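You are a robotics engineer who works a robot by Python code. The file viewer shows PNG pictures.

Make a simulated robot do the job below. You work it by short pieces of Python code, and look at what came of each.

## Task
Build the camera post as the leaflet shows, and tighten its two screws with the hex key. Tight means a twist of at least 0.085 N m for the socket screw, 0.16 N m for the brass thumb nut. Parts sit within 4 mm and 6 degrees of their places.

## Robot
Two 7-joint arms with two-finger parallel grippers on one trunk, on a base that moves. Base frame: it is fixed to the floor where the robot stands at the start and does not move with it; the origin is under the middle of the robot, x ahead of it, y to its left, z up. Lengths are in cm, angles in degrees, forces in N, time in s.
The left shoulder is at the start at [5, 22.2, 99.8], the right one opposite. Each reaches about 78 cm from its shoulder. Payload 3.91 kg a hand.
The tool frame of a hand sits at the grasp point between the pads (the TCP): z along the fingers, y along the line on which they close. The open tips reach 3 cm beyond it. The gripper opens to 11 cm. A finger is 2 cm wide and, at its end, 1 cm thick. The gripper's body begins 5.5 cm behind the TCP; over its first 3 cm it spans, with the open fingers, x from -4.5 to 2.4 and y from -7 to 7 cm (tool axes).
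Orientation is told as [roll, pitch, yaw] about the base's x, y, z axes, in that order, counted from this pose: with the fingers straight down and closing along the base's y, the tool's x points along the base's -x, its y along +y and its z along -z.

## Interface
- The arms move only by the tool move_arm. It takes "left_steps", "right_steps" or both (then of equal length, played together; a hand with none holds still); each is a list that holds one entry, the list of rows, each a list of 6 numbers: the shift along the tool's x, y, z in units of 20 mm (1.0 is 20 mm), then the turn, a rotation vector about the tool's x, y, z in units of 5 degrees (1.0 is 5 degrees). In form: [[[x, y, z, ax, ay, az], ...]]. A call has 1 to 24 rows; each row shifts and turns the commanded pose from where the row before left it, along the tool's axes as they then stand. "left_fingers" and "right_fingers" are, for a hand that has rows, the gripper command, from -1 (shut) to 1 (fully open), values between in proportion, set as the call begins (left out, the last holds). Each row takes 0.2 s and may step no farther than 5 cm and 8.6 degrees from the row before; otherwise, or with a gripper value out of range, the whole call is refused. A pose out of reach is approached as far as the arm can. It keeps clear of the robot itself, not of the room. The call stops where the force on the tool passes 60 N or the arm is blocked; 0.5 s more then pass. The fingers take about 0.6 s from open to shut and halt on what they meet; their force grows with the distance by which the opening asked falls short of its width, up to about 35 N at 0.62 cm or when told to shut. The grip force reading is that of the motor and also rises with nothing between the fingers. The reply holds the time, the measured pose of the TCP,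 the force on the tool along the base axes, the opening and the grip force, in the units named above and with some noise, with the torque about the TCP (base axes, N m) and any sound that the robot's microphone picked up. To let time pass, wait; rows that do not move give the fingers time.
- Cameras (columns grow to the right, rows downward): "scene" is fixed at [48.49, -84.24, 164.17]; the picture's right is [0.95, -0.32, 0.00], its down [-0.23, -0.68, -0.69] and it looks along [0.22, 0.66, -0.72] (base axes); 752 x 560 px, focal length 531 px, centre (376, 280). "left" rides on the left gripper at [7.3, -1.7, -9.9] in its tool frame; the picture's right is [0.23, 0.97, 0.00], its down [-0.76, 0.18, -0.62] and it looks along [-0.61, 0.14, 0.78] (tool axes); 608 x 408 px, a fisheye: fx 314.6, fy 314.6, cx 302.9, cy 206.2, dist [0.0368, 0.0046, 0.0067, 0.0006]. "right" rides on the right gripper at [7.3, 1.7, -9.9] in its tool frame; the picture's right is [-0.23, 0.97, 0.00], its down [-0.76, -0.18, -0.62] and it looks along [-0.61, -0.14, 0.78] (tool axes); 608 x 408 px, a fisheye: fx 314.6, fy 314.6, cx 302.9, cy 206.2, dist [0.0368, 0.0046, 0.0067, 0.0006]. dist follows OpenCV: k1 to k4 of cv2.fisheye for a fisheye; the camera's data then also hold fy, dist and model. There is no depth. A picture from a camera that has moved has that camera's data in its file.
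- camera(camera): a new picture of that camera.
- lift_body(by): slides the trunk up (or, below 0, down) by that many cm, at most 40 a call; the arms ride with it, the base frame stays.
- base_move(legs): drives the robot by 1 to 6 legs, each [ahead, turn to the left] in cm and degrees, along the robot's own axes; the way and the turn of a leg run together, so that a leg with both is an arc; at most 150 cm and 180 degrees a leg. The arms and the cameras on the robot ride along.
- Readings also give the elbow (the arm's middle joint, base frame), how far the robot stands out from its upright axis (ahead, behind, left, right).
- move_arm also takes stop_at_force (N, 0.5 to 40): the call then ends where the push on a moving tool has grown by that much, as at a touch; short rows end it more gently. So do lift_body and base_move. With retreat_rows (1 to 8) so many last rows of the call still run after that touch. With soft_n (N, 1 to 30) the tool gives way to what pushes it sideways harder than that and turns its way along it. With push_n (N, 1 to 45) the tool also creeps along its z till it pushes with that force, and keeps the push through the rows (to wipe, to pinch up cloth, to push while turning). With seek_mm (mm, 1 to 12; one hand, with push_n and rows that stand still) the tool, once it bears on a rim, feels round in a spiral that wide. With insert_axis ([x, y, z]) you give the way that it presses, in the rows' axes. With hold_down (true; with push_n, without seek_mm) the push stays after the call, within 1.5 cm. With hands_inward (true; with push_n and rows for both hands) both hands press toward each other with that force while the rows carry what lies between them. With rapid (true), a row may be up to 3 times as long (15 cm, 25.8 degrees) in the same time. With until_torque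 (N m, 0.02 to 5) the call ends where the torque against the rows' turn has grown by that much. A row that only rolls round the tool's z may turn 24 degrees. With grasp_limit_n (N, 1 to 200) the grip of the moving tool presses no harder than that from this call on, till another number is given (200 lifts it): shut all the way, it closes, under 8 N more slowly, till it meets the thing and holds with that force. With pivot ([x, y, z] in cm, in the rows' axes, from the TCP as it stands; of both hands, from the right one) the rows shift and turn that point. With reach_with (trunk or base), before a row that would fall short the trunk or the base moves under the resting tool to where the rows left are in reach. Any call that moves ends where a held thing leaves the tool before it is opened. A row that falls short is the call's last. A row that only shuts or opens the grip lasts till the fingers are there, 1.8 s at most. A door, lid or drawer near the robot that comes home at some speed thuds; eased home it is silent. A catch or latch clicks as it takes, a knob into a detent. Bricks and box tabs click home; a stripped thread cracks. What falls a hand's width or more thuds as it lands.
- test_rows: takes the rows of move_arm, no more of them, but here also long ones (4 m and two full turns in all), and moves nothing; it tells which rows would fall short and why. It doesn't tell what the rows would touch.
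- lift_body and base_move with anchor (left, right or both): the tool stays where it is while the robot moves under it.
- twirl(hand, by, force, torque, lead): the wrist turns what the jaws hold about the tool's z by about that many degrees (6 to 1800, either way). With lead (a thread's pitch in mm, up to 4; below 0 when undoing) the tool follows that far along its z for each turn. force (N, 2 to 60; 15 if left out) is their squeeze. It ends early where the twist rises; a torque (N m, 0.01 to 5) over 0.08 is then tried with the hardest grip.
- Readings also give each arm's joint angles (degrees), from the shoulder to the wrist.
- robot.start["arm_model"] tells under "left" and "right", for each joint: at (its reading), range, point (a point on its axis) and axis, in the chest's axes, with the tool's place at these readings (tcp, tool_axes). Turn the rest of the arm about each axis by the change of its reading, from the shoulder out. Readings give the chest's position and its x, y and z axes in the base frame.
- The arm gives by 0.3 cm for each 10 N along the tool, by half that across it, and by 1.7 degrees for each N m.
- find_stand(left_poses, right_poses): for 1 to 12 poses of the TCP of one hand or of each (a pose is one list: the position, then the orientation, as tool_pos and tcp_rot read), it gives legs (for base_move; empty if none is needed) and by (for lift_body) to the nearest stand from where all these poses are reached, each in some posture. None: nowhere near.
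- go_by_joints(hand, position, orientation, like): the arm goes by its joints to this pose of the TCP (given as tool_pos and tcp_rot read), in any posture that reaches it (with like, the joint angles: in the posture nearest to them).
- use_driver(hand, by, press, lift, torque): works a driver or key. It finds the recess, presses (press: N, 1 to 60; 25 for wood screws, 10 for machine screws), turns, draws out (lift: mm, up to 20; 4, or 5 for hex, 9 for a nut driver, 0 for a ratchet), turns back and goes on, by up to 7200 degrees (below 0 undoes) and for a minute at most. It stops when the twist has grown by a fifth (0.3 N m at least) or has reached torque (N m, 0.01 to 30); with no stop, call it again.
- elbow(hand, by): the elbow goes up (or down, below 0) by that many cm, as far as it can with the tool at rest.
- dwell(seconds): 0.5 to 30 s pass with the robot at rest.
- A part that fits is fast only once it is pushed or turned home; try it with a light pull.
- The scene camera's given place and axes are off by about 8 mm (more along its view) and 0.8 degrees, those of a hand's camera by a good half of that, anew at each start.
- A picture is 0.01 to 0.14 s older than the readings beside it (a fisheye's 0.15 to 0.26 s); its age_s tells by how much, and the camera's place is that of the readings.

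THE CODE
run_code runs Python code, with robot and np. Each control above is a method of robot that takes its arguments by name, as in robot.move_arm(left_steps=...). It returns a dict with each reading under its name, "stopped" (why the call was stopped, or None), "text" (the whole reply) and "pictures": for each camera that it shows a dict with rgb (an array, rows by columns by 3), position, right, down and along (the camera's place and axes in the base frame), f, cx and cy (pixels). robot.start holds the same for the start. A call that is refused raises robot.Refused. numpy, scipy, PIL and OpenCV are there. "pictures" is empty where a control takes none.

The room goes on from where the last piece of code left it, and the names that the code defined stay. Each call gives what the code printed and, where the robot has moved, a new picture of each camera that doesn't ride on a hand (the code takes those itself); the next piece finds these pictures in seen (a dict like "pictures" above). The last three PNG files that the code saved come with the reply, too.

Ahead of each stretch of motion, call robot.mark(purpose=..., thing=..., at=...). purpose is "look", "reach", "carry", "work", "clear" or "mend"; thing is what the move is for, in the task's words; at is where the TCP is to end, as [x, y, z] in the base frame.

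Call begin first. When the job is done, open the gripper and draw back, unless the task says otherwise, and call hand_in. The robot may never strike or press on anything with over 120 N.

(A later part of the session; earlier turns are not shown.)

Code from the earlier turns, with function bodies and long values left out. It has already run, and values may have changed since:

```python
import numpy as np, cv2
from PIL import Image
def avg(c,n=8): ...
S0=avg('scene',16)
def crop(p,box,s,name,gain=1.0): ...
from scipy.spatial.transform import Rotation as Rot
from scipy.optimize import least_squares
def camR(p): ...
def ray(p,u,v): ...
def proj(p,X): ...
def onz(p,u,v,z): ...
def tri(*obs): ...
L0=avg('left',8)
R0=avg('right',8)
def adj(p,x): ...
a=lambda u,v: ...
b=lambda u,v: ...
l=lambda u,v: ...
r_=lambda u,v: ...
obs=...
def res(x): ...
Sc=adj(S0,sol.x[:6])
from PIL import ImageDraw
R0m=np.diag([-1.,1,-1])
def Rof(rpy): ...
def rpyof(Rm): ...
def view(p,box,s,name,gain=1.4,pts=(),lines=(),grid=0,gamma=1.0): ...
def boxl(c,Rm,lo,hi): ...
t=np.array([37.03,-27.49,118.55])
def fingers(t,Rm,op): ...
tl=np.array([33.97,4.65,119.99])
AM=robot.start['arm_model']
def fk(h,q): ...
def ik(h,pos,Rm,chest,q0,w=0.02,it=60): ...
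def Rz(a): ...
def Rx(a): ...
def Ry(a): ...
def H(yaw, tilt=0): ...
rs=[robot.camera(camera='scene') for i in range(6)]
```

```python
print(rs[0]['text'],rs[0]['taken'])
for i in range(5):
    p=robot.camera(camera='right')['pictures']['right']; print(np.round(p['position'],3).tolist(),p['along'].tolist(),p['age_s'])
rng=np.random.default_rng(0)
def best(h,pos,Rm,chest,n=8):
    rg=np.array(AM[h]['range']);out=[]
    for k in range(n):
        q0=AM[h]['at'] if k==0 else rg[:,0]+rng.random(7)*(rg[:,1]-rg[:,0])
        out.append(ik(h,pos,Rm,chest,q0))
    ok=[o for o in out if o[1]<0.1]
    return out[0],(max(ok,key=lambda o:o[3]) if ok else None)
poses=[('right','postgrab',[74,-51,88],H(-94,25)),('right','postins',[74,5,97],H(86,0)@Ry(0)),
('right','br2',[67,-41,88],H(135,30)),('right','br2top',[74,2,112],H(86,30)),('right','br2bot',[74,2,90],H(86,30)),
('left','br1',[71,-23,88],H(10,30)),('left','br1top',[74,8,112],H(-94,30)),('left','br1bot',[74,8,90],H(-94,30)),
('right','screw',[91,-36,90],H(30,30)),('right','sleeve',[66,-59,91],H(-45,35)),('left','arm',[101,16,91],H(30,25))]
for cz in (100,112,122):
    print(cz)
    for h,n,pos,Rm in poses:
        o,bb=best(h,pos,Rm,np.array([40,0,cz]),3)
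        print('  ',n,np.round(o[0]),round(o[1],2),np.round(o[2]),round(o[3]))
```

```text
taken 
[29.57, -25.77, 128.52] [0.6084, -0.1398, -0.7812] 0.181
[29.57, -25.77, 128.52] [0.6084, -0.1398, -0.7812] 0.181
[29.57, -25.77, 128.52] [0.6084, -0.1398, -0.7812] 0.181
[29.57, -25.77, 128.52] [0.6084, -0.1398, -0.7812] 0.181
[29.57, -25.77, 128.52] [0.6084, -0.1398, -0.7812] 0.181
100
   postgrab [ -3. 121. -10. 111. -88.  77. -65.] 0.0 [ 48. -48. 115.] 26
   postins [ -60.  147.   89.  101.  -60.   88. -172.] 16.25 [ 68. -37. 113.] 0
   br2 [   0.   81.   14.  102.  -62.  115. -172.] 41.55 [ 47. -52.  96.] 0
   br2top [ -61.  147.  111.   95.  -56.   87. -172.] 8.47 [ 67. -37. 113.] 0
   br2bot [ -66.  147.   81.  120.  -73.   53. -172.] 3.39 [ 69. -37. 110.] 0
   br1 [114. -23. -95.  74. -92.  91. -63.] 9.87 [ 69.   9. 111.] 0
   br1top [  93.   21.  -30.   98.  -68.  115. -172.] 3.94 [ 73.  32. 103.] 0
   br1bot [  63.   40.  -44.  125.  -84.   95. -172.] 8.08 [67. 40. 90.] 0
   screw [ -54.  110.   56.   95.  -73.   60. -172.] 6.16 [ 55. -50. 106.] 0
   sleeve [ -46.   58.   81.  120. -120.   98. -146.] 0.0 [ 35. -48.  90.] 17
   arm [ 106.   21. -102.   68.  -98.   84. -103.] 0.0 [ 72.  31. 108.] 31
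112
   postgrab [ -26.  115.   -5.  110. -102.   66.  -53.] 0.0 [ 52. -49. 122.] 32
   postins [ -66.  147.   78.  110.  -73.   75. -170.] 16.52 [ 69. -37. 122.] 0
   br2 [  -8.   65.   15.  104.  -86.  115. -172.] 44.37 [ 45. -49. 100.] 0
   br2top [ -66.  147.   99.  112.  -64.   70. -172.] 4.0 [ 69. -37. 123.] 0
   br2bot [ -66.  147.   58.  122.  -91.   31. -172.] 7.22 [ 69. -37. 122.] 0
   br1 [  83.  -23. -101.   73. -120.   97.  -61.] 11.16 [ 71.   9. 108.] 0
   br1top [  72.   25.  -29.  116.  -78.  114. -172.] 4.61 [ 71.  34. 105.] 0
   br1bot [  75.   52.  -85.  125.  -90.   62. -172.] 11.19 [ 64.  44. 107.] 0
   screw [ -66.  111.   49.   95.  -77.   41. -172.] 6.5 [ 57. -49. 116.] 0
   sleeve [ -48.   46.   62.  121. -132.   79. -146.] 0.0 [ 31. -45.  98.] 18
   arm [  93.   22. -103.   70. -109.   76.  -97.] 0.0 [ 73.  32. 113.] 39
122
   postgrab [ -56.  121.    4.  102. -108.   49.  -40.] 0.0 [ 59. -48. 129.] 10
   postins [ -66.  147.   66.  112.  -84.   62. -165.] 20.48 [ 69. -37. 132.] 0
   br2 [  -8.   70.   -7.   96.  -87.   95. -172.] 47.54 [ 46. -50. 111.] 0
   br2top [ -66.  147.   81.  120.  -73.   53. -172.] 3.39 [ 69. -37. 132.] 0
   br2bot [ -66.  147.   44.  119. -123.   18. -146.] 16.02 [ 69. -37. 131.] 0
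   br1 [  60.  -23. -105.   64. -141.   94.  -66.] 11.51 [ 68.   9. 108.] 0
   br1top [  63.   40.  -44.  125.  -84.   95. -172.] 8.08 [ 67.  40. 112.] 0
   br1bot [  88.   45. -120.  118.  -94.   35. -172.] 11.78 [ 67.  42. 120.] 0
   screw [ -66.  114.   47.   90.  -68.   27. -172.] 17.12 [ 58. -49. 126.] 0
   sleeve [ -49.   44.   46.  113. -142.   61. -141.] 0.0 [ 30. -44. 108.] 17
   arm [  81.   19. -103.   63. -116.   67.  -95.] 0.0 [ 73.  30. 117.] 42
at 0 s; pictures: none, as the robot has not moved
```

```python
a1=robot.camera(camera='right')['pictures']['right']['rgb'].astype(float);a2=robot.camera(camera='right')['pictures']['right']['rgb'].astype(float)
print('noise',(a1-a2).std())
poses=[('right','postgrab',[74,-51,88],H(-94,25)),('right','postins',[74,5,97],H(-94,-65)),
('right','br2',[68,-42,88],H(-45,-45)),('right','br2top',[74,1,112],H(-94,-45)),('right','br2bot',[74,1,90],H(-94,-45)),
('left','br1',[71,-23,88],H(190,-45)),('left','br1top',[74,10,112],H(86,-45)),('left','br1bot',[74,10,90],H(86,-45)),
('right','screw',[91,-36,90],H(-150,-45)),('left','screwL',[91,-31,90],H(150,-45)),('right','sleeve',[66,-59,91],H(-135,-45)),('left','arm',[101,16,91],H(120,-35)),('left','arm2',[101,16,91],H(210,-35))]
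for cz in (100,110,120):
    print(cz)
    for h,n,pos,Rm in poses:
        o,bb=best(h,pos,Rm,np.array([40,0,cz]),4)
        if bb is not None and o[1]>0.1: o=bb
        print('  ',n,np.round(o[0]),round(o[1],2),np.round(o[2]),round(o[3]))
```

```text
noise 1.4653575139668162
100
   postgrab [ -3. 121. -10. 111. -88.  77. -65.] 0.0 [ 48. -48. 115.] 26
   postins [-50. 145.  58. 126.   8.   8. -78.] 0.0 [ 65. -38. 116.] 2
   br2 [ -16.  113.   -3.   91.  -36.  103. -137.] 0.0 [ 50. -50. 110.] 12
   br2top [-33. 145.  72. 104. -24.  54. -27.] 0.0 [ 60. -38. 121.] 2
   br2bot [-50. 146.  54. 127. -48.  20. -25.] 0.0 [ 65. -37. 116.] 1
   br1 [ 126.  -23. -102.   80.  -93.   90. -172.] 29.91 [ 67.   9. 115.] 0
   br1top [117.  51. -73. 104. -39.  81. -26.] 0.0 [ 63.  44. 110.] 34
   br1bot [ 87.  63. -80. 126. -61.  59. -37.] 0.0 [ 60.  48. 100.] 18
   screw [-24. 117.  12. 101. -48.  29. -28.] 0.0 [ 52. -49. 112.] 30
   screwL [  98.  -23.  -94.   39. -114.   59.   53.] 14.31 [ 71.   9. 103.] 0
   sleeve [-40.  65.  78.  78. -71. 108. -67.] 0.0 [ 38. -50.  92.] 7
   arm [ 94.  36. -84.  67. -73.  69. -31.] 0.0 [ 70.  38. 102.] 46
   arm2 [ 106.   23. -103.   77.   71.  -83.  -95.] 0.0 [ 72.  32. 107.] 32
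110
   postgrab [ -20.  116.   -7.  111. -100.   68.  -55.] 0.0 [ 51. -49. 121.] 31
   postins [ 108.   36. -120.  126. -111.    1.   22.] 0.0 [ 69. -38. 117.] 18
   br2 [ -40.  109.    8.   89.  -42.   92. -142.] 0.0 [ 53. -50. 116.] 23
   br2top [-39. 143.  65. 118. -32.  39. -27.] 0.0 [ 61. -39. 129.] 4
   br2bot [ 122.   23. -140.  125.  -21.    1.  -61.] 0.0 [ 69. -33. 124.] 7
   br1 [ 112.  -23. -116.   82. -103.   87. -172.] 30.33 [ 70.   9. 119.] 0
   br1top [105.  59. -76. 118. -47.  70. -30.] 0.0 [ 61.  47. 115.] 26
   br1bot [ 70.  63. -81. 125. -74.  51. -43.] 0.0 [ 60.  48. 105.] 19
   screw [-41. 119.  11. 100. -31.  13. -49.] 0.0 [ 56. -48. 120.] 25
   screwL [  83.  -23.  -98.   38. -128.   54.   58.] 15.27 [ 71.   9. 107.] 0
   sleeve [-39.  58.  65.  78. -74.  98. -78.] 0.0 [ 37. -48.  98.] 17
   arm [ 83.  37. -84.  68. -77.  60. -34.] 0.0 [ 70.  38. 107.] 55
   arm2 [ 87.  24. -91.  78.  53. -84. -93.] 0.0 [ 73.  33. 108.] 31
120
   postgrab [ -50.  119.    3.  104. -107.   53.  -43.] 0.0 [ 57. -48. 128.] 16
   postins [  45.   38.  -72.  119. -104.   33.  -24.] 0.0 [ 63. -39. 103.] 25
   br2 [  50.   77.  -77.   80.  -62.   96. -139.] 0.0 [ 52. -51. 115.] 19
   br2top [-48. 145.  56. 126. -45.  23. -25.] 0.0 [ 65. -38. 136.] 2
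   br2bot [  35.   35.  -62.  117. -116.   58.  -23.] 0.0 [ 60. -38. 100.] 27
   br1 [  87.  -23. -133.   76. -117.   92. -172.] 31.8 [ 72.   9. 117.] 0
   br1top [ 91.  63. -79. 125. -58.  61. -35.] 0.0 [ 60.  48. 121.] 19
   br1bot [ 55.  59. -82. 116. -82.  44. -53.] 0.0 [ 59.  47. 110.] 28
   screw [  74.   73. -103.   93.  102.  -19.  156.] 0.0 [ 55. -50. 117.] 16
   screwL [ 108.  -23. -147.   47.  -42.    5.   69.] 29.02 [ 71.  10. 127.] 0
   sleeve [-35.  55.  50.  70. -75.  88. -90.] 0.0 [ 37. -47. 106.] 27
   arm [ 72.  33. -83.  61. -79.  51. -42.] 0.0 [ 70.  37. 112.] 56
   arm2 [ 38. -18.   2.  72. 144.  80.  32.] 0.0 [64. 13. 99.] 5
at 0 s; pictures: none, as the robot has not moved
```

```python
def bestw(h,pos,Rm,st,n=5):
    x,y,hd,cz=st
    Q=Rz(-hd)
    p=Q@(np.array(pos,float)-[x,y,0]); 
    seeds={'right':[[-20,100,0,100,-70,60,-60],[45,40,-72,110,-100,35,-24],[-40,60,70,80,-70,100,-70]],'left':[[90,40,-85,100,-70,60,-40],[55,20,-70,100,-90,50,0],[90,0,-100,80,-100,70,-120],[40,10,-30,90,100,-60,60]]}[h]
    out=[ik(h,p,Q@Rm,np.array([0,0,cz]),s,it=50) for s in seeds]
    ok=[o for o in out if o[1]<0.1]
    return max(ok,key=lambda o:o[3]) if ok else min(out,key=lambda o:o[1])
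poses=[('right','postgrab',[74,-51,88],H(-94,25)),('right','postins',[74,5,97],H(-94,-65)),
('right','br2',[68,-42,88],H(-45,-45)),('right','br2bot',[74,1,90],H(-94,-45)),
('left','br1',[71,-23,88],H(190,-40)),('left','br1bot',[74,10,90],H(86,-45)),
('left','screwL',[91,-31,90],H(150,-45)),('left','keyL',[83,-16,88],H(170,-45)),('right','holeL',[73,11,90],H(200,-45)),('left','arm2',[101,16,91],H(210,-35))]
for st in [(34,-14,0,112),(34,-14,-25,112),(34,-14,25,112)]:
    print(st)
    for h,n,pos,Rm in poses:
        o=bestw(h,pos,Rm,st)
        print('  ',n,np.round(o[0]),round(o[1],2),np.round(o[2]),round(o[3]))
```

```text
(34, -14, 0, 112)
   postgrab [  91.   64. -104.  110. -110.   97.  -38.] 0.0 [ 20. -48. 112.] 18
   postins [  68.   11.  -79.   96. -103.   34.   -8.] 0.0 [ 33. -26. 101.] 34
   br2 [  69.   67.  -83.   94.  -56.   94. -110.] 0.0 [ 18. -49. 107.] 21
   br2bot [  71.   12.  -85.   95. -104.   48.   -6.] 0.0 [ 33. -27. 103.] 35
   br1 [  94.  -12. -111.  102. -123.   92.  129.] 0.0 [ 34.  14. 113.] 11
   br1bot [ 63.  72. -74. 102. -56.  67. -76.] 0.0 [ 15.  50. 107.] 42
   screwL [  85.   -9. -101.   61. -127.   48.   58.] 0.0 [ 34.  16. 109.] 14
   keyL [  88.   14. -109.  104. -144.   71.   97.] 0.0 [ 34.  28. 111.] 20
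   holeL [  86.  -23. -104.   77. -137.   77.   94.] 3.11 [ 32.  -9. 110.] 0
   arm2 [  89.   31.  -99.   59. -118.   64.   68.] 0.0 [ 31.  36. 111.] 46
(34, -14, -25, 112)
   postgrab [  95.   22. -110.   83. -103.   89.  -49.] 0.0 [ 33. -32. 114.] 26
   postins [ 72. -19. -85.  70. -72.  37. -42.] 0.0 [ 31. -11. 104.] 4
   br2 [  83.   24.  -99.   64.  -52.  100. -120.] 0.0 [ 33. -32. 108.] 15
   br2bot [ 73. -19. -88.  68. -86.  50. -32.] 0.0 [ 31. -11. 104.] 4
   br1 [  98.    9. -117.  120. -118.   98.  149.] 0.0 [ 34.  25. 115.] 17
   br1bot [ 59. 114. -88. 116. -37.  54. -97.] 0.0 [ -4.  50. 117.] 28
   screwL [  86.   28. -100.   93. -139.   61.   77.] 0.0 [ 32.  35. 110.] 25
   keyL [  83.   47. -105.  126. -151.   85.  104.] 0.0 [ 26.  43. 109.] 13
   holeL [  70.  -23.  -99.   71. -149.   77.   76.] 23.42 [ 30.  -9. 103.] 0
   arm2 [  69.   77.  -75.   89.   52.  -73. -106.] 0.0 [ 13.  51. 109.] 42
(34, -14, 25, 112)
   postgrab [   8.  119.  -45.  127. -101.   66.  -30.] 0.0 [  5. -49. 125.] 17
   postins [  42.   35.  -49.  120. -125.   50.    4.] 0.0 [ 23. -38.  94.] 24
   br2 [  37.  110.  -73.  110.  -41.   75. -129.] 0.0 [  1. -51. 119.] 34
   br2bot [  50.   41.  -62.  119. -121.   59.    8.] 0.0 [ 24. -40.  98.] 25
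   br1 [  80.  -23. -103.   87. -137.   92.  105.] 6.87 [ 31.   9. 107.] 0
   br1bot [ 76.  30. -83.  75. -57.  77. -81.] 0.0 [ 31.  35. 106.] 38
   screwL [  78.  -23.  -96.   39. -122.   44.   35.] 20.34 [ 31.   9. 106.] 0
   keyL [  84.  -14. -105.   80. -139.   59.   79.] 0.0 [ 33.  13. 108.] 9
   holeL [  96.   -2. -111.   98. -131.   84.  115.] 0.0 [ 35. -19. 114.] 21
   arm2 [  83.  -22.  -90.    2. -114.   53.   37.] 4.5 [ 32.   9. 109.] 0
at 0 s; pictures: none, as the robot has not moved
```

```python
ST={}
def upd(r,show=True):
    global ST
    ST={k:v for k,v in r.items() if k not in('pictures',)}
    if show: print(r['text'])
    return r
robot.mark(purpose='reach',thing='post',at=[71,-41.5,118.5])
r=upd(robot.base_move(legs=[[18.85,-44.8],[18.85,44.8]]))
L1=avg('left',6);R1=avg('right',6)
view(L1,(0,0,608,408),2.4,'a.png',1.5,grid=20);view(R1,(0,0,608,408),2.4,'b.png',1.3,grid=20)
```

```text
time: 4.6
left_tool_pos: [67.99, -10.28, 119.89]
left_tcp_rot: [0.0, 0.0, -1.0]
left_wrist_force: [-0.9, -1.9, -0.4]
left_ft_torque: [-0.03, 0.01, 0.03]
left_opening: 11.0
left_grasp_force: 0.0
left_joint angles: [150.0, 11.0, -101.5, 64.2, -35.3, 115.2, -120.0]
left_elbow: [54.68, 11.17, 125.16]
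right_tool_pos: [70.54, -42.47, 118.41]
right_tcp_rot: [0.0, 0.0, -1.0]
right_wrist_force: [0.2, -1.1, -0.2]
right_ft_torque: [0.0, -0.05, 0.01]
right_opening: 11.0
right_grasp_force: 0.0
right_joint angles: [-16.3, 146.6, 45.5, 71.8, -39.0, 114.9, -154.2]
right_elbow: [46.89, -51.55, 124.03]
trunk travel left (down, up): [-24.0, 24.3]
robot x, y, heading: [34.29, -14.05, -1.0]
stands out: [41.6, 29.3, 32.8, 44.7]
chest position: [34.07, -14.23, 99.88]
chest axes: [[0.9998, -0.0174, 0.0002], [0.0174, 0.9998, 0.0002], [-0.0002, -0.0002, 1.0]]
at 5 s; pictures: scene, a.png, b.png
```

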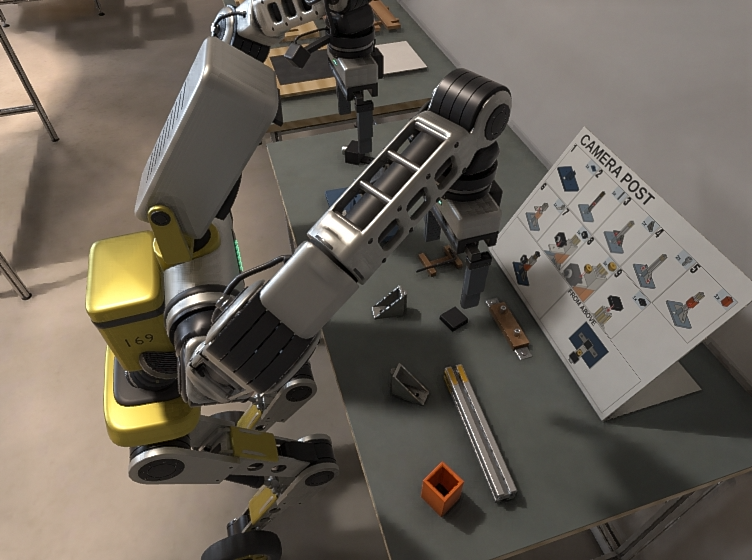

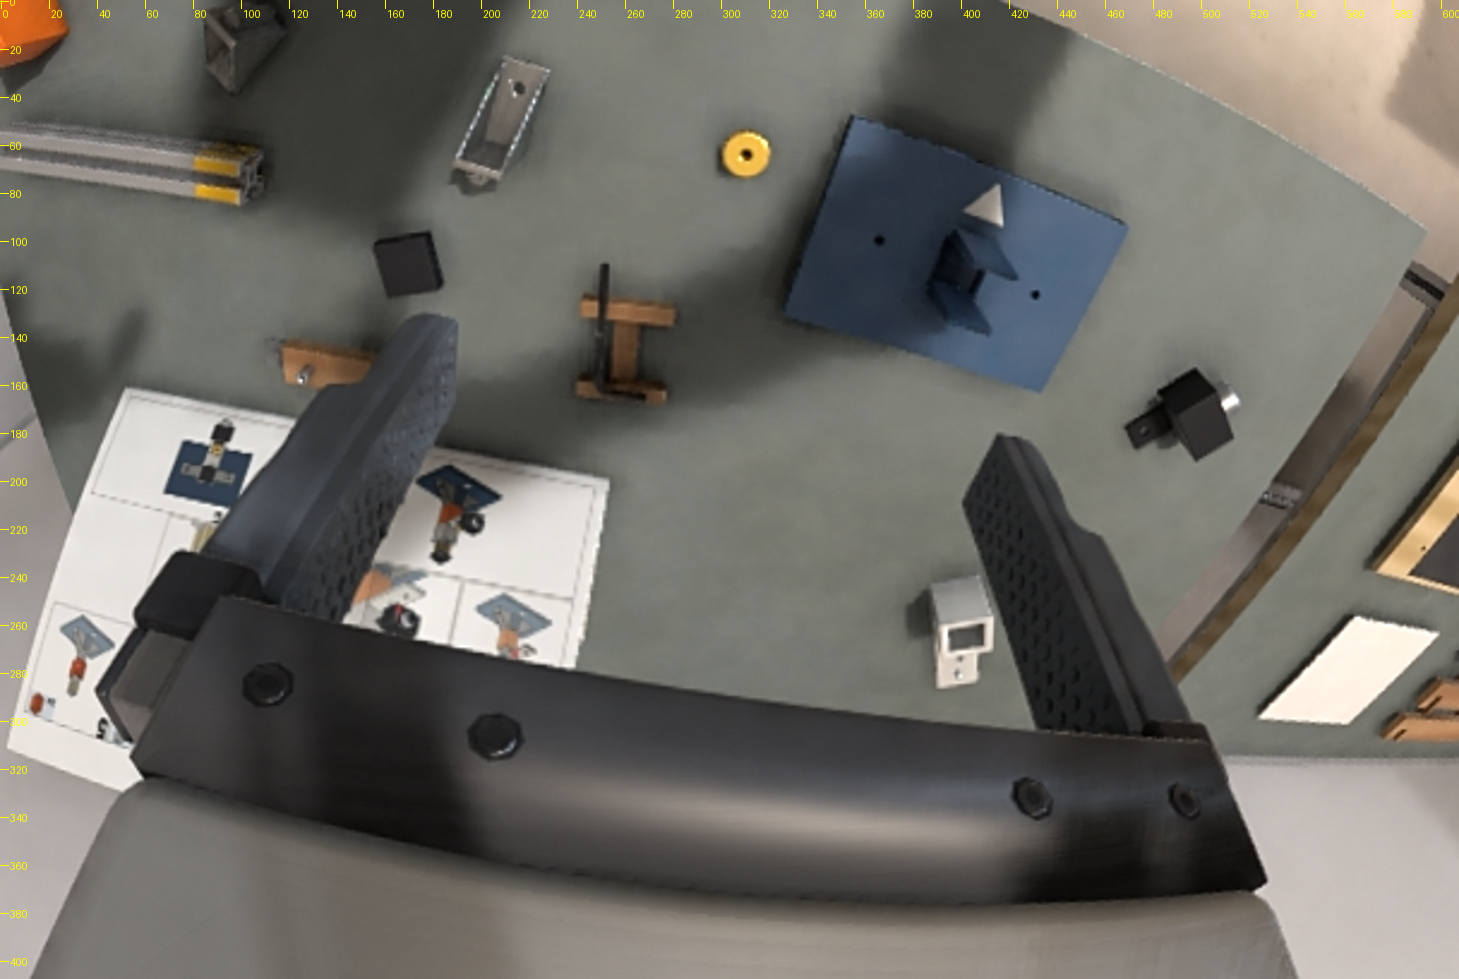

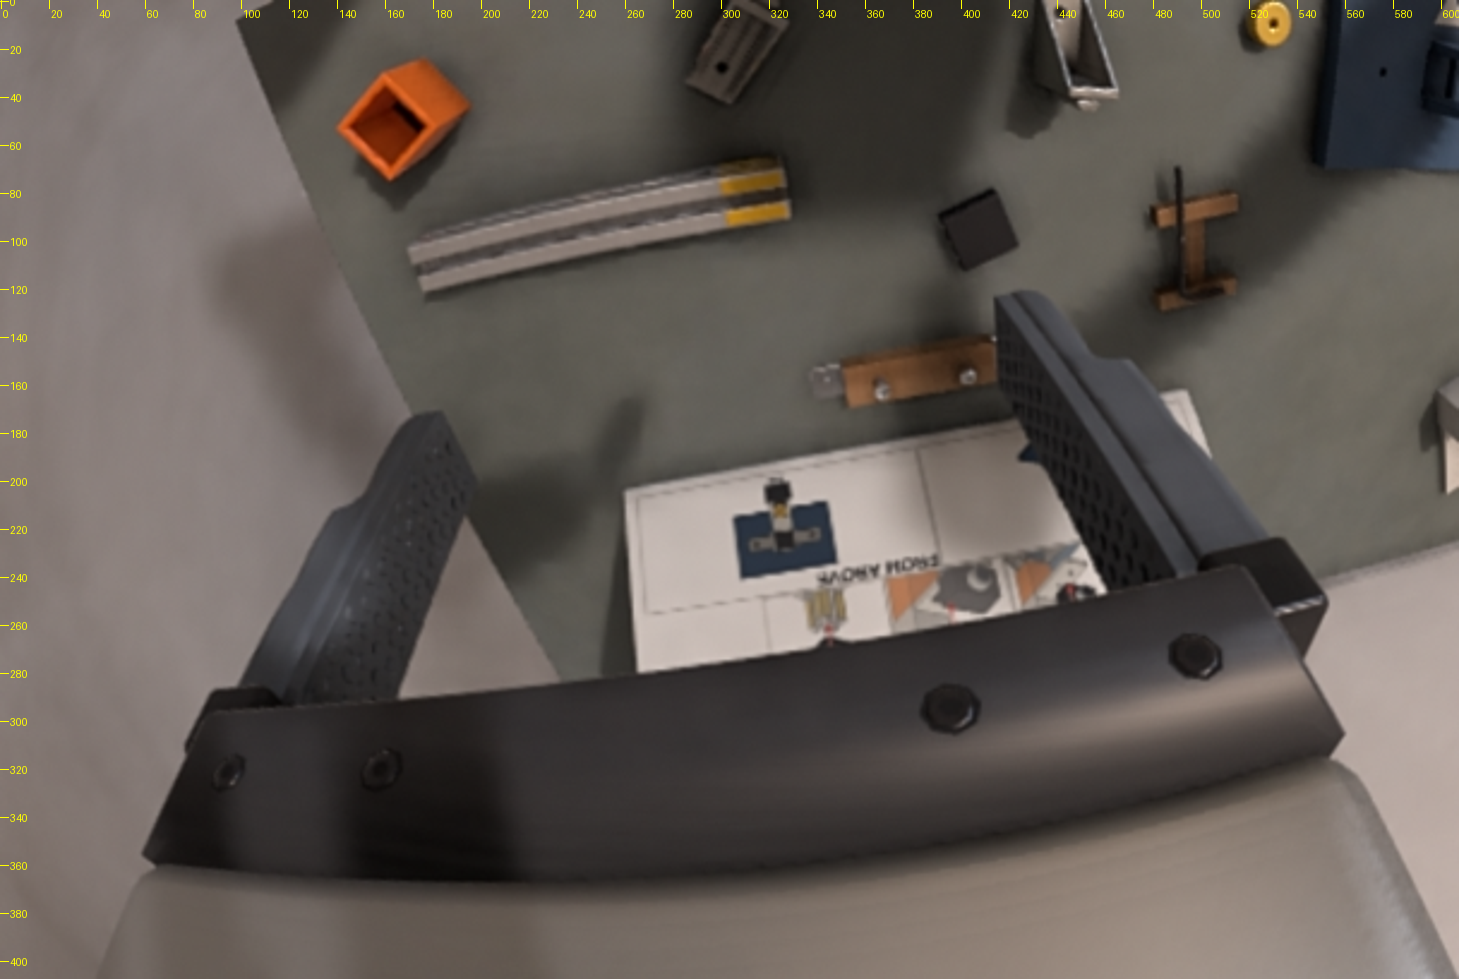

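```python
view(L1,(290,35,530,205),6,'a.png',2.0,grid=10)
view(L1,(70,0,300,180),6,'b.png',2.0,grid=10)
view(R1,(270,0,608,180),4.4,'c.png',1.8,grid=10)
```

```text
at 5 s; pictures: a.png, b.png, c.png
```

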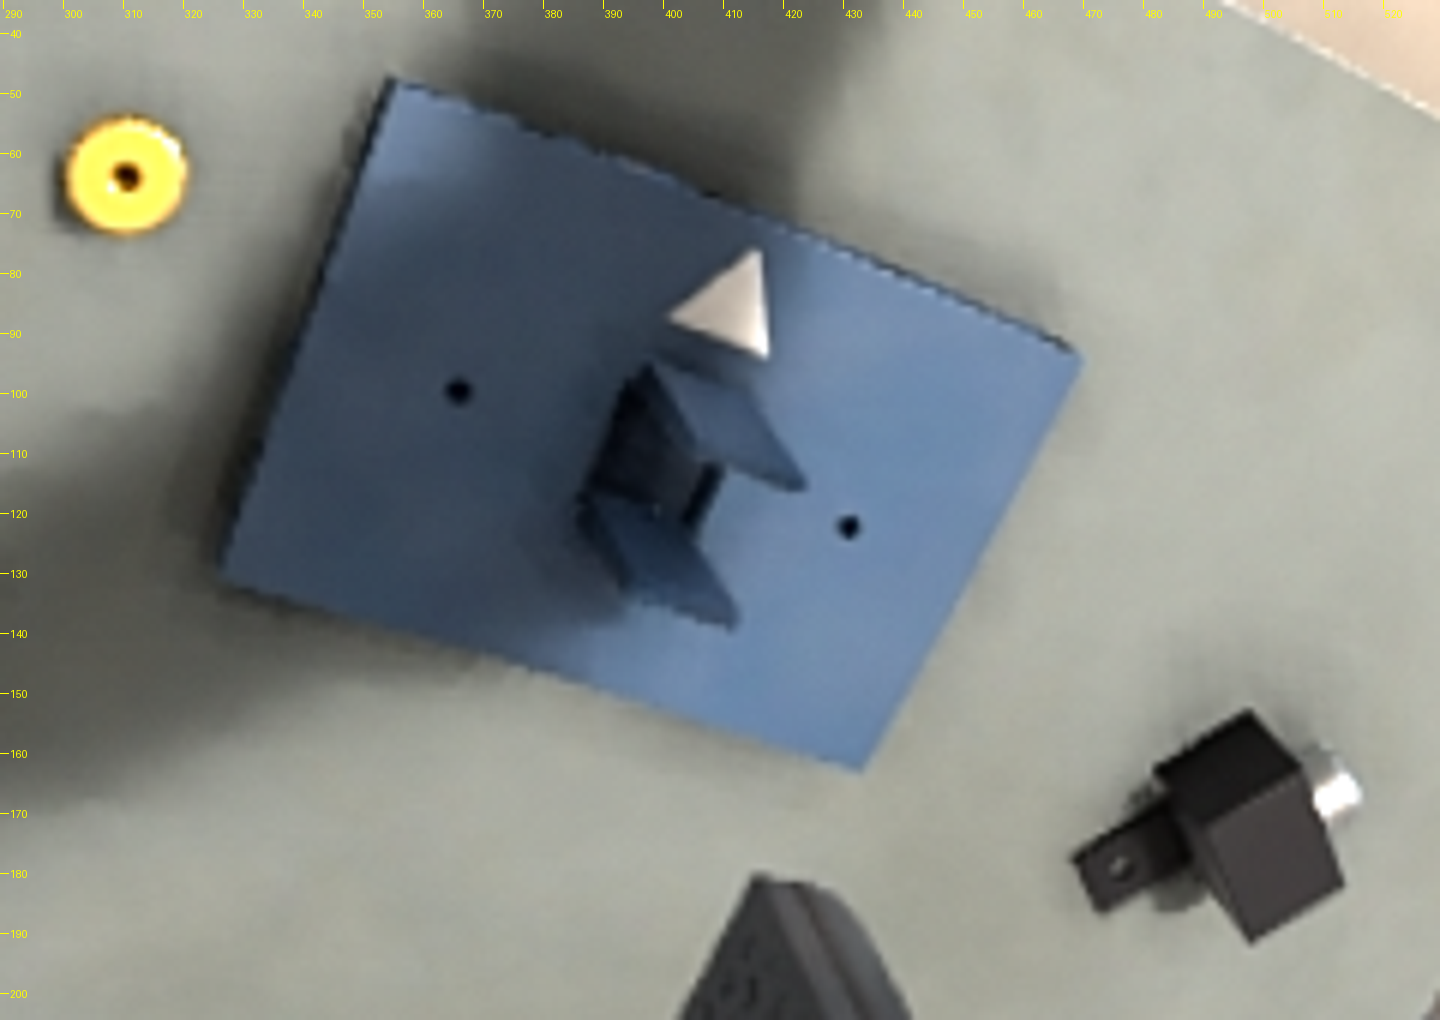

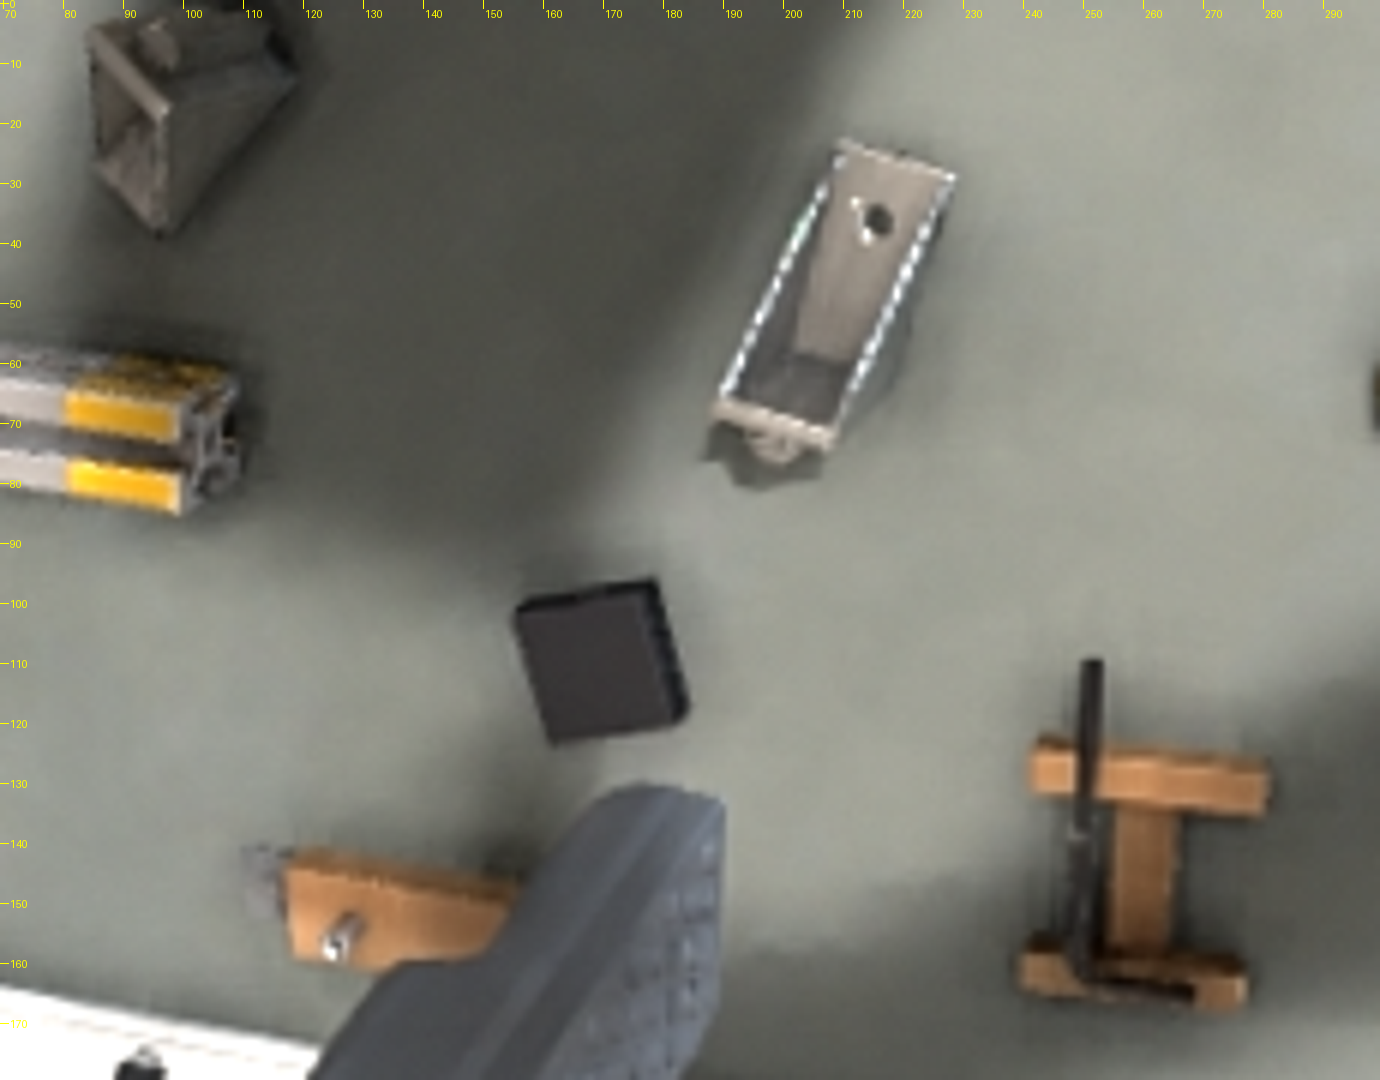

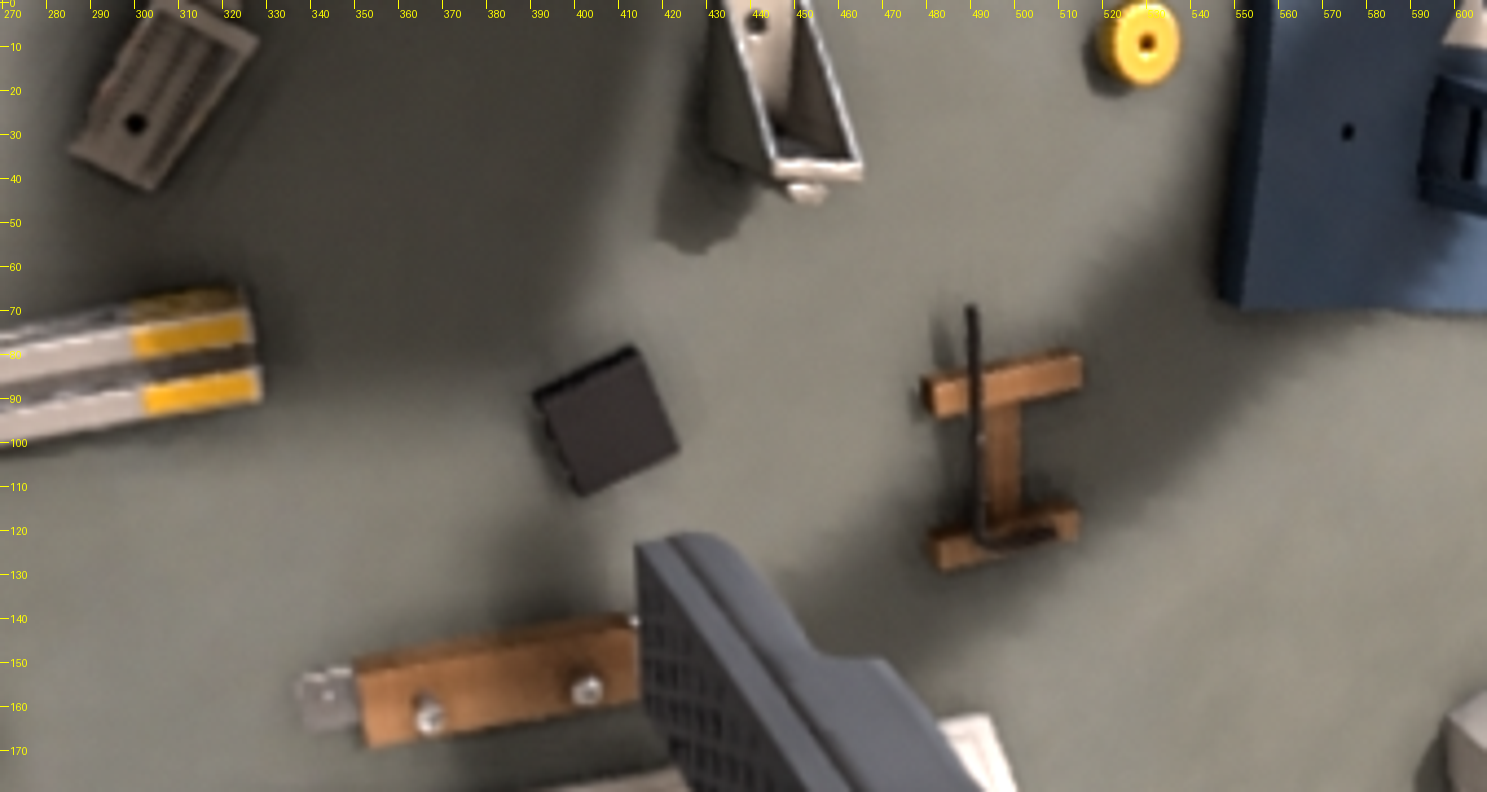

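```python
VW={'S0':(S0,'S'),'L0':(L0,'L'),'R0':(R0,'R'),'L1':(L1,'L'),'R1':(R1,'R')}
OB={}
def add(vn,box,s,d,sig=0.5):
    for n,uv in d.items():
        OB.setdefault(n,{})[vn]=(box[0]+uv[0]/s-.5,box[1]+uv[1]/s-.5,uv[2] if len(uv)>2 else sig)
for n,d in obs.items():
    if 'post' in n: continue
    for c,uv in d.items(): OB.setdefault(n,{})[c+'0']=(*uv,0.6)
add('L1',(290,35),6,dict(nut=(126,176),tip=(757,246,.8),hR=(458,391,.3),hL=(849,526,.3),cFR=(396,82),cFL=(1083,358),cBR=(222,580),cBL=(862,773),camh=(1122,866),
  camT1=(1207,820),camT2=(1302,772),camT3=(1346,884),camT4=(1252,944),chF1=(697,447,1),chF2=(806,490,1),chB2=(737,630,1)))
add('L1',(70,0),6,dict(key=(1092,660),b1h=(876,221),keyS=(1196,995,1),keyB=(1083,977,1),p1=(181,402),p2=(181,514),capA=(515,610),capB=(647,590,1),capC=(676,722,1),capD=(552,746),s2=(335,947),
  b1tL=(712,412,1),b1tR=(831,450,1),b1fL=(840,140,1),b1fR=(957,176,1),b2fL=(160,236,1),b2fR=(94,174,1)))
add('R1',(270,0),4.4,dict(nut=(1146,42),hR=(1347,131,.3),cBR=(1244,308),key=(971,306),keyS=(1056,533,1),keyB=(982,543,1),b1h=(757,22),b2h=(136,123),p1=(249,309),p2=(262,400),capA=(541,404),capB=(638,360),capC=(680,450),capD=(582,497),s1=(587,691),s2=(430,718),
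  b1tL=(775,181,1),b1tR=(862,180,1),b2fL=(150,191,1),b2fR=(70,152,1)))
add('S0',(310,125),6,dict(camT1=(290,168),camT2=(212,154),camT3=(256,90),camT4=(331,103),keyS=(836,742,1),keyB=(872,800,1),chF2=(247,398,1),chF1=(268,448,1),chB2=(348,383,1)))
add('S0',(360,270),5,dict(b2h=(286,623),p1=(427,488,1),p2=(508,472,1),capA=(465,291),capB=(399,236),capC=(477,182),capD=(543,243),s1=(714,192),s2=(786,307),b2fL=(345,608,1),b2fR=(315,670,1),b1fL=(72,235,1),b1fR=(62,185,1)))
CAL={'S':np.zeros(6),'L':np.zeros(6),'R':np.zeros(6)};VP={};PT={}
PLATE={'hR':(0,-1,'h'),'hL':(0,1,'h')}
from scipy.sparse import lil_matrix
def cal(p,c=None,vn=None):
    if c is None: c=p['cam']
    x=CAL[c].copy()
    if vn in VP: x=x+VP[vn]
    return adjc(p,x)
def adjc(p,x):
    q=dict(p); R_=camR(p); Rm=R_@Rot.from_rotvec(np.radians(x[3:6])).as_matrix()
    q['position']=np.array(p['position'])+R_@x[:3]; q['right'],q['down'],q['along']=Rm.T
    return q
def V(vn): return cal(VW[vn][0],VW[vn][1],vn)
EXTRA=[]
def BA(show=True):
    vns=list(VW); names=[n for n in OB if len(OB[n])>=2]
    for n in names:
        if n not in PT: PT[n]=tri(*[(V(v),*o[:2]) for v,o in OB[n].items()])[0]
    idx={v:([i for i,n in enumerate(names) if v in OB[n]]) for v in vns}
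    uv={v:np.array([OB[names[i]][v] for i in idx[v]]).reshape(-1,3) for v in vns}
    nv=len(vns)
    def un(x): return {c:x[6*i:6*i+6] for i,c in enumerate('SLR')},x[18:18+6*nv].reshape(-1,6),x[18+6*nv:].reshape(-1,3)
    def res(x,det=False):
        C,D,X=un(x);r=[];dd={}
        for k,v in enumerate(vns):
            if not idx[v]: continue
            e=proj(adjc(VW[v][0],C[VW[v][1]]+D[k]),X[idx[v]])-uv[v][:,:2]
            dd[v]=e; r.append((e/uv[v][:,2:]).ravel())
        if det: return dd
        r+=[C['S']/0.8,C['L']/[.4,.4,.4,.5,.5,.5],C['R']/[.4,.4,.4,.5,.5,.5],(D/[.03,.03,.03,.06,.06,.06]).ravel()]
        Pn=dict(zip(names,X))
        for f in EXTRA: r.append(np.atleast_1d(f(Pn,C)))
        return np.concatenate(r)
    x0=np.r_[CAL['S'],CAL['L'],CAL['R'],np.concatenate([VP.get(v,np.zeros(6)) for v in vns]),np.concatenate([PT[n] for n in names])]
    s=least_squares(res,x0,loss='soft_l1',f_scale=2.0,max_nfev=30)
    C,D,X=un(s.x)
    for c in C: CAL[c]=C[c].copy()
    for v,d in zip(vns,D): VP[v]=d.copy()
    for n,x in zip(names,X): PT[n]=x.copy()
    cov=np.linalg.inv(s.jac.T@s.jac); sd=np.sqrt(np.diag(cov))
    global PSD; PSD=dict(zip(names,sd[18+6*nv:].reshape(-1,3)))
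    if show:
        print('cost',round(s.cost,1),'n',len(s.fun)-len(s.x))
        for i,c in enumerate('SLR'): print(c,CAL[c],sd[6*i:6*i+6])
        for v,e in res(s.x,True).items():
            bad=[(names[i],np.round(ee,1).tolist()) for i,ee,sg in zip(idx[v],e,uv[v][:,2]) if np.linalg.norm(ee)>2.5*sg]
            print(v,round(float(np.sqrt((e**2).mean())),2),bad)
def level(*ns,s=0.02):
    def f(Pn,C):
        z=np.array([Pn[n][2] for n in ns if n in Pn]); return (z-z.mean())/s
    return f
def plate_c(Pn,C):
    a_,b_,c_,d_=[Pn[n][:2] for n in('cFR','cFL','cBL','cBR')]
    u=(b_-a_)/np.linalg.norm(b_-a_); w=np.array([u[1],-u[0]])
    return np.r_[(a_+c_-b_-d_),(d_-a_)@u,(Pn['hL'][:2]-Pn['hR'][:2])@w,((Pn['hL']+Pn['hR'])[:2]-(a_+c_))@u]/0.02
EXTRA[:]=[level('tip','hR','hL','cFR','cFL','cBR','cBL'),plate_c,level('capA','capB','capC','capD'),level('camT1','camT2','camT3','camT4'),level('p1','p2'),level('s1','s2'),level('b1h','b2h'),level('key','keyS','keyB',s=.05),level('chF1','chF2','chB2')]
BA()
for n in PT: print(n,PT[n],PSD[n])
```

```text
cost 113.4 n 129
S [-0.37  0.31  0.06 -0.49 -0.53  0.31] [0.54 0.55 0.46 0.31 0.3  0.26]
L [ 0.12  0.81 -0.3  -0.18 -0.38  0.19] [0.33 0.46 0.31 0.25 0.23 0.19]
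R [ 0.49  0.72 -0.11 -0.28  0.27  0.51] [0.34 0.43 0.3  0.26 0.29 0.23]
S0 1.02 [('tip', [1.2, 1.5]), ('camh', [1.0, 2.3]), ('camT1', [-2.5, -0.9]), ('camT3', [-1.1, -0.7]), ('camT4', [-1.4, -1.1]), ('chF1', [-1.1, -3.1]), ('chB2', [-1.0, -2.6])]
L0 0.31 []
R0 0.32 []
L1 0.67 [('camT2', [-1.9, -0.4])]
R1 0.77 [('b1tL', [-3.4, -0.2]), ('b1tR', [-2.9, 0.6])]
nut [70.63 -8.89 87.21] [0.42 0.38 0.4 ]
tip [68.38  5.89 87.47] [0.44 0.4  0.41]
hR [73.88 -0.02 87.47] [0.43 0.39 0.41]
hL [74.67 11.03 87.47] [0.44 0.41 0.41]
cFR [67.11 -3.46 87.47] [0.42 0.38 0.41]
cFL [68.47 15.4  87.47] [0.45 0.41 0.41]
cBR [80.05 -4.39 87.48] [0.43 0.38 0.41]
cBL [81.41 14.48 87.47] [0.45 0.41 0.41]
key [ 78.95 -15.88  87.22] [0.41 0.38 0.41]
b1h [ 69.08 -22.51  86.56] [0.41 0.38 0.4 ]
camh [82.92 25.44 86.21] [0.5  0.46 0.52]
camT1 [77.95 21.68 92.53] [0.51 0.66 0.67]
camT2 [75.79 23.56 92.53] [0.5  0.73 0.67]
camT3 [78.61 27.42 92.53] [0.53 0.74 0.67]
camT4 [81.21 25.66 92.52] [0.54 0.69 0.67]
chF1 [71.82  3.29 94.16] [0.46 0.46 0.62]
chF2 [72.02  5.98 94.16] [0.46 0.49 0.62]
chB2 [75.64  5.8  94.16] [0.48 0.48 0.62]
keyS [ 88.02 -11.85  87.2 ] [0.44 0.41 0.42]
keyB [ 87.99 -14.99  87.2 ] [0.43 0.4  0.42]
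p1 [ 74.58 -39.64  88.53] [0.4  0.36 0.43]
p2 [ 77.49 -39.89  88.53] [0.4  0.36 0.43]
capA [ 80.05 -31.12  86.81] [0.4  0.37 0.42]
capB [ 79.07 -27.74  86.81] [0.41 0.38 0.42]
capC [ 82.61 -26.55  86.81] [0.41 0.38 0.42]
capD [ 83.68 -30.1   86.81] [0.41 0.38 0.42]
s2 [ 89.89 -36.58  88.58] [0.41 0.37 0.45]
b1tL [ 73.16 -24.52  90.21] [0.43 0.42 0.71]
b1tR [ 73.56 -21.72  90.26] [0.43 0.41 0.68]
b1fL [ 67.34 -23.43  86.82] [0.42 0.39 0.51]
b1fR [ 67.86 -20.71  86.58] [0.43 0.39 0.53]
b2fL [ 70.91 -41.61  86.18] [0.41 0.38 0.47]
b2fR [ 69.16 -43.54  86.28] [0.41 0.38 0.46]
b2h [ 68.77 -41.53  86.57] [0.4  0.37 0.4 ]
s1 [ 90.   -31.04  88.58] [0.42 0.39 0.45]
at 5 s; pictures: none, as the robot has not moved
```

```python
def side(ims,name):
    W=sum(i.width for i in ims);Hh=max(i.height for i in ims);o=Image.new('RGB',(W,Hh));x=0
    for i in ims:o.paste(i,(x,0));x+=i.width
    o.save(name)
side([view(L1,(110,120,210,260),7,None,3.0,grid=10),view(L1,(390,170,490,310),7,None,3.0,grid=10)],'a.png')
side([view(R1,(120,160,220,300),7,None,2.6,grid=10),view(R1,(405,110,505,250),7,None,2.6,grid=10)],'b.png')
```

```text
at 5 s; pictures: a.png, b.png
```

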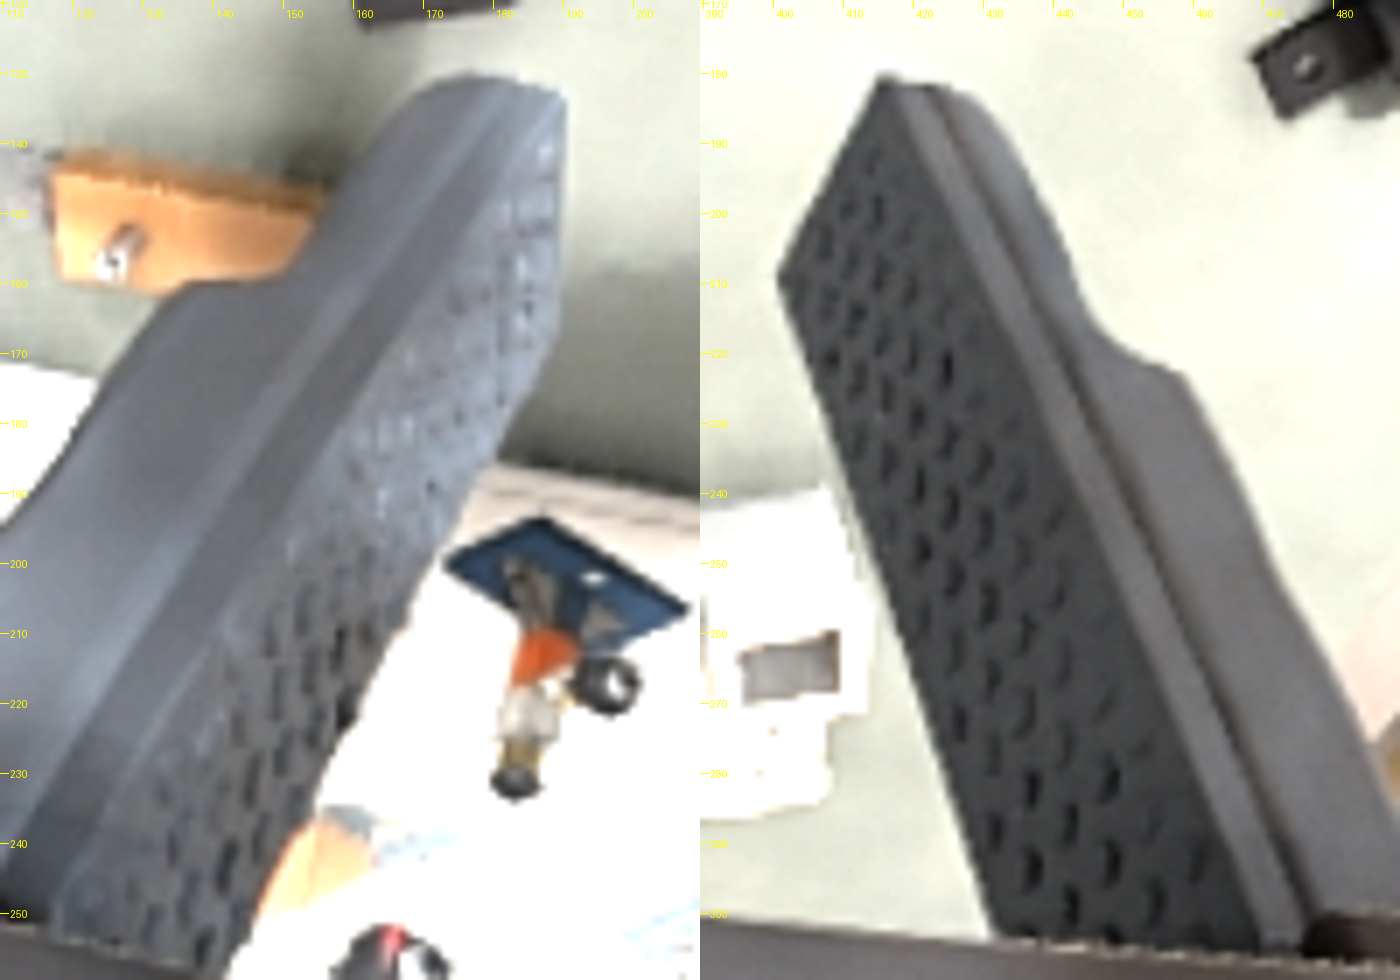

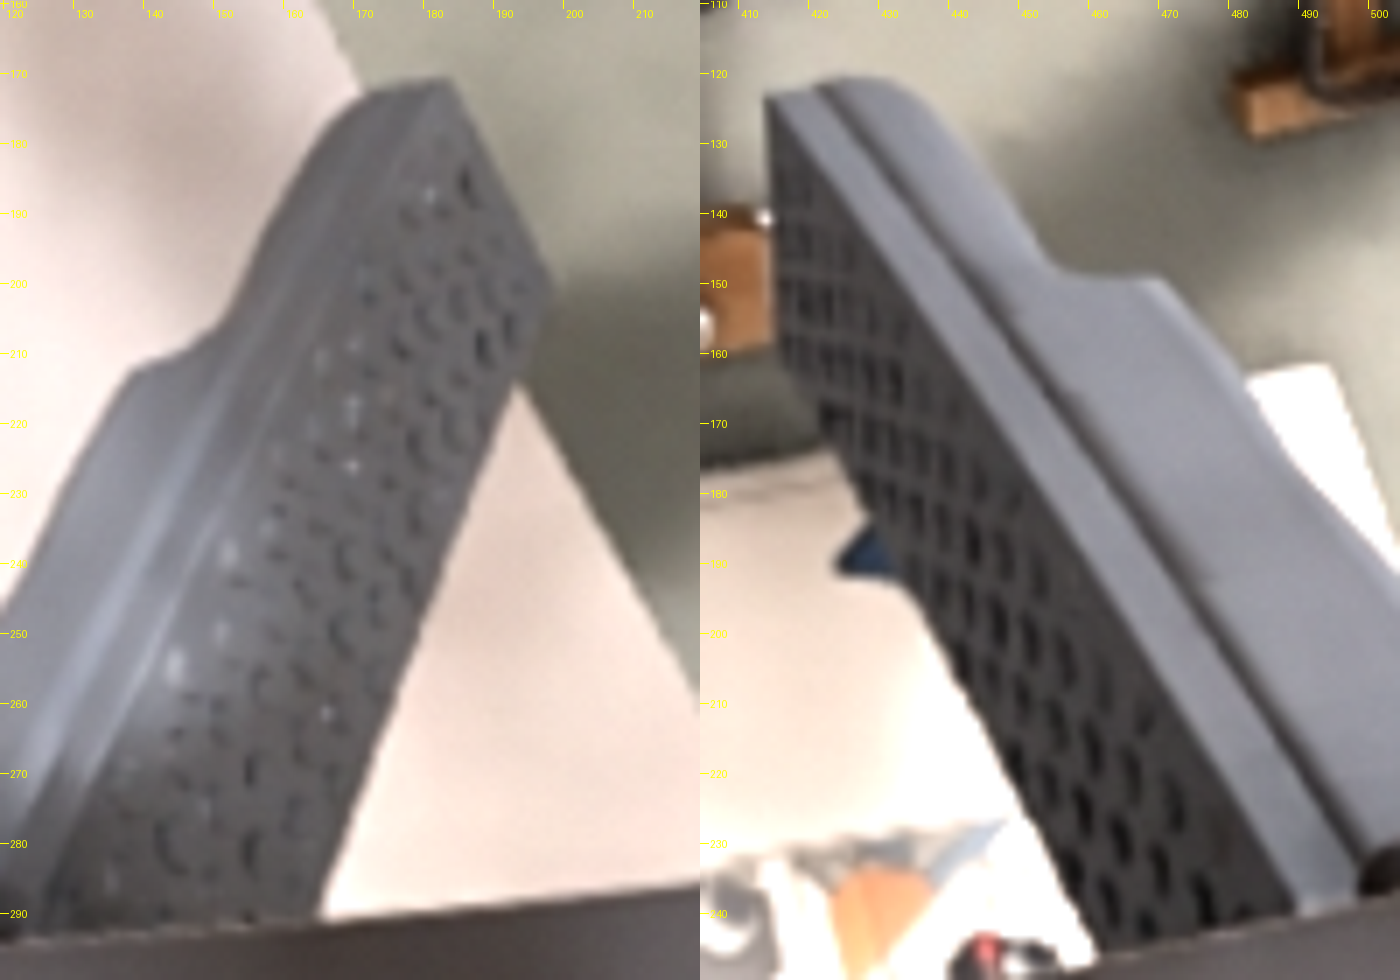

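```python
for p,t,rp in [(L0,robot.start['left_tool_pos'],robot.start['left_tcp_rot']),(L1,ST['left_tool_pos'],ST['left_tcp_rot']),(R0,robot.start['right_tool_pos'],robot.start['right_tcp_rot']),(R1,ST['right_tool_pos'],ST['right_tcp_rot'])]:
    Rm=Rof(rp); print(t,rp,Rm.T@(p['position']-np.array(t)),np.round(Rm.T@camR(p),4).T.tolist())
print(robot.start['text'][:300])
```

```text
[33.97, 4.65, 119.99] [0.0, 0.0, 0.0] [ 7.38 -1.82 -9.91] [[0.2281, 0.9737, -0.0007], [-0.7608, 0.1778, -0.6241], [-0.6076, 0.1429, 0.7814]]
[67.99, -10.28, 119.89] [0.0, 0.0, -1.0] [  7.36  -1.72 -10.01] [[0.2288, 0.9735, 0.0001], [-0.7614, 0.179, -0.623], [-0.6066, 0.1425, 0.7822]]
[37.03, -27.49, 118.55] [0.0, 0.0, 0.0] [ 7.46  1.72 -9.97] [[-0.2266, 0.974, -0.0021], [-0.7606, -0.1783, -0.6243], [-0.6084, -0.1398, 0.7812]]
[70.54, -42.47, 118.41] [0.0, 0.0, -1.0] [  7.22   1.62 -10.06] [[-0.2302, 0.9732, 0.0002], [-0.762, -0.18, -0.6221], [-0.6054, -0.1434, 0.783]]
time: 0.0
left_tool_pos: [33.97, 4.65, 119.99]
left_tcp_rot: [0.0, 0.0, 0.0]
left_wrist_force: [-0.2, 0.0, -0.1]
left_ft_torque: [0.04, -0.02, -0.02]
left_opening: 11.0
left_grasp_force: 0.0
left_joint angles: [150.1, 10.9, -101.6, 64.1, -35.2, 115.2, -120.1]
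left_elbow: [19.93, 25.84, 125.18]
right
at 5 s; pictures: none, as the robot has not moved
```

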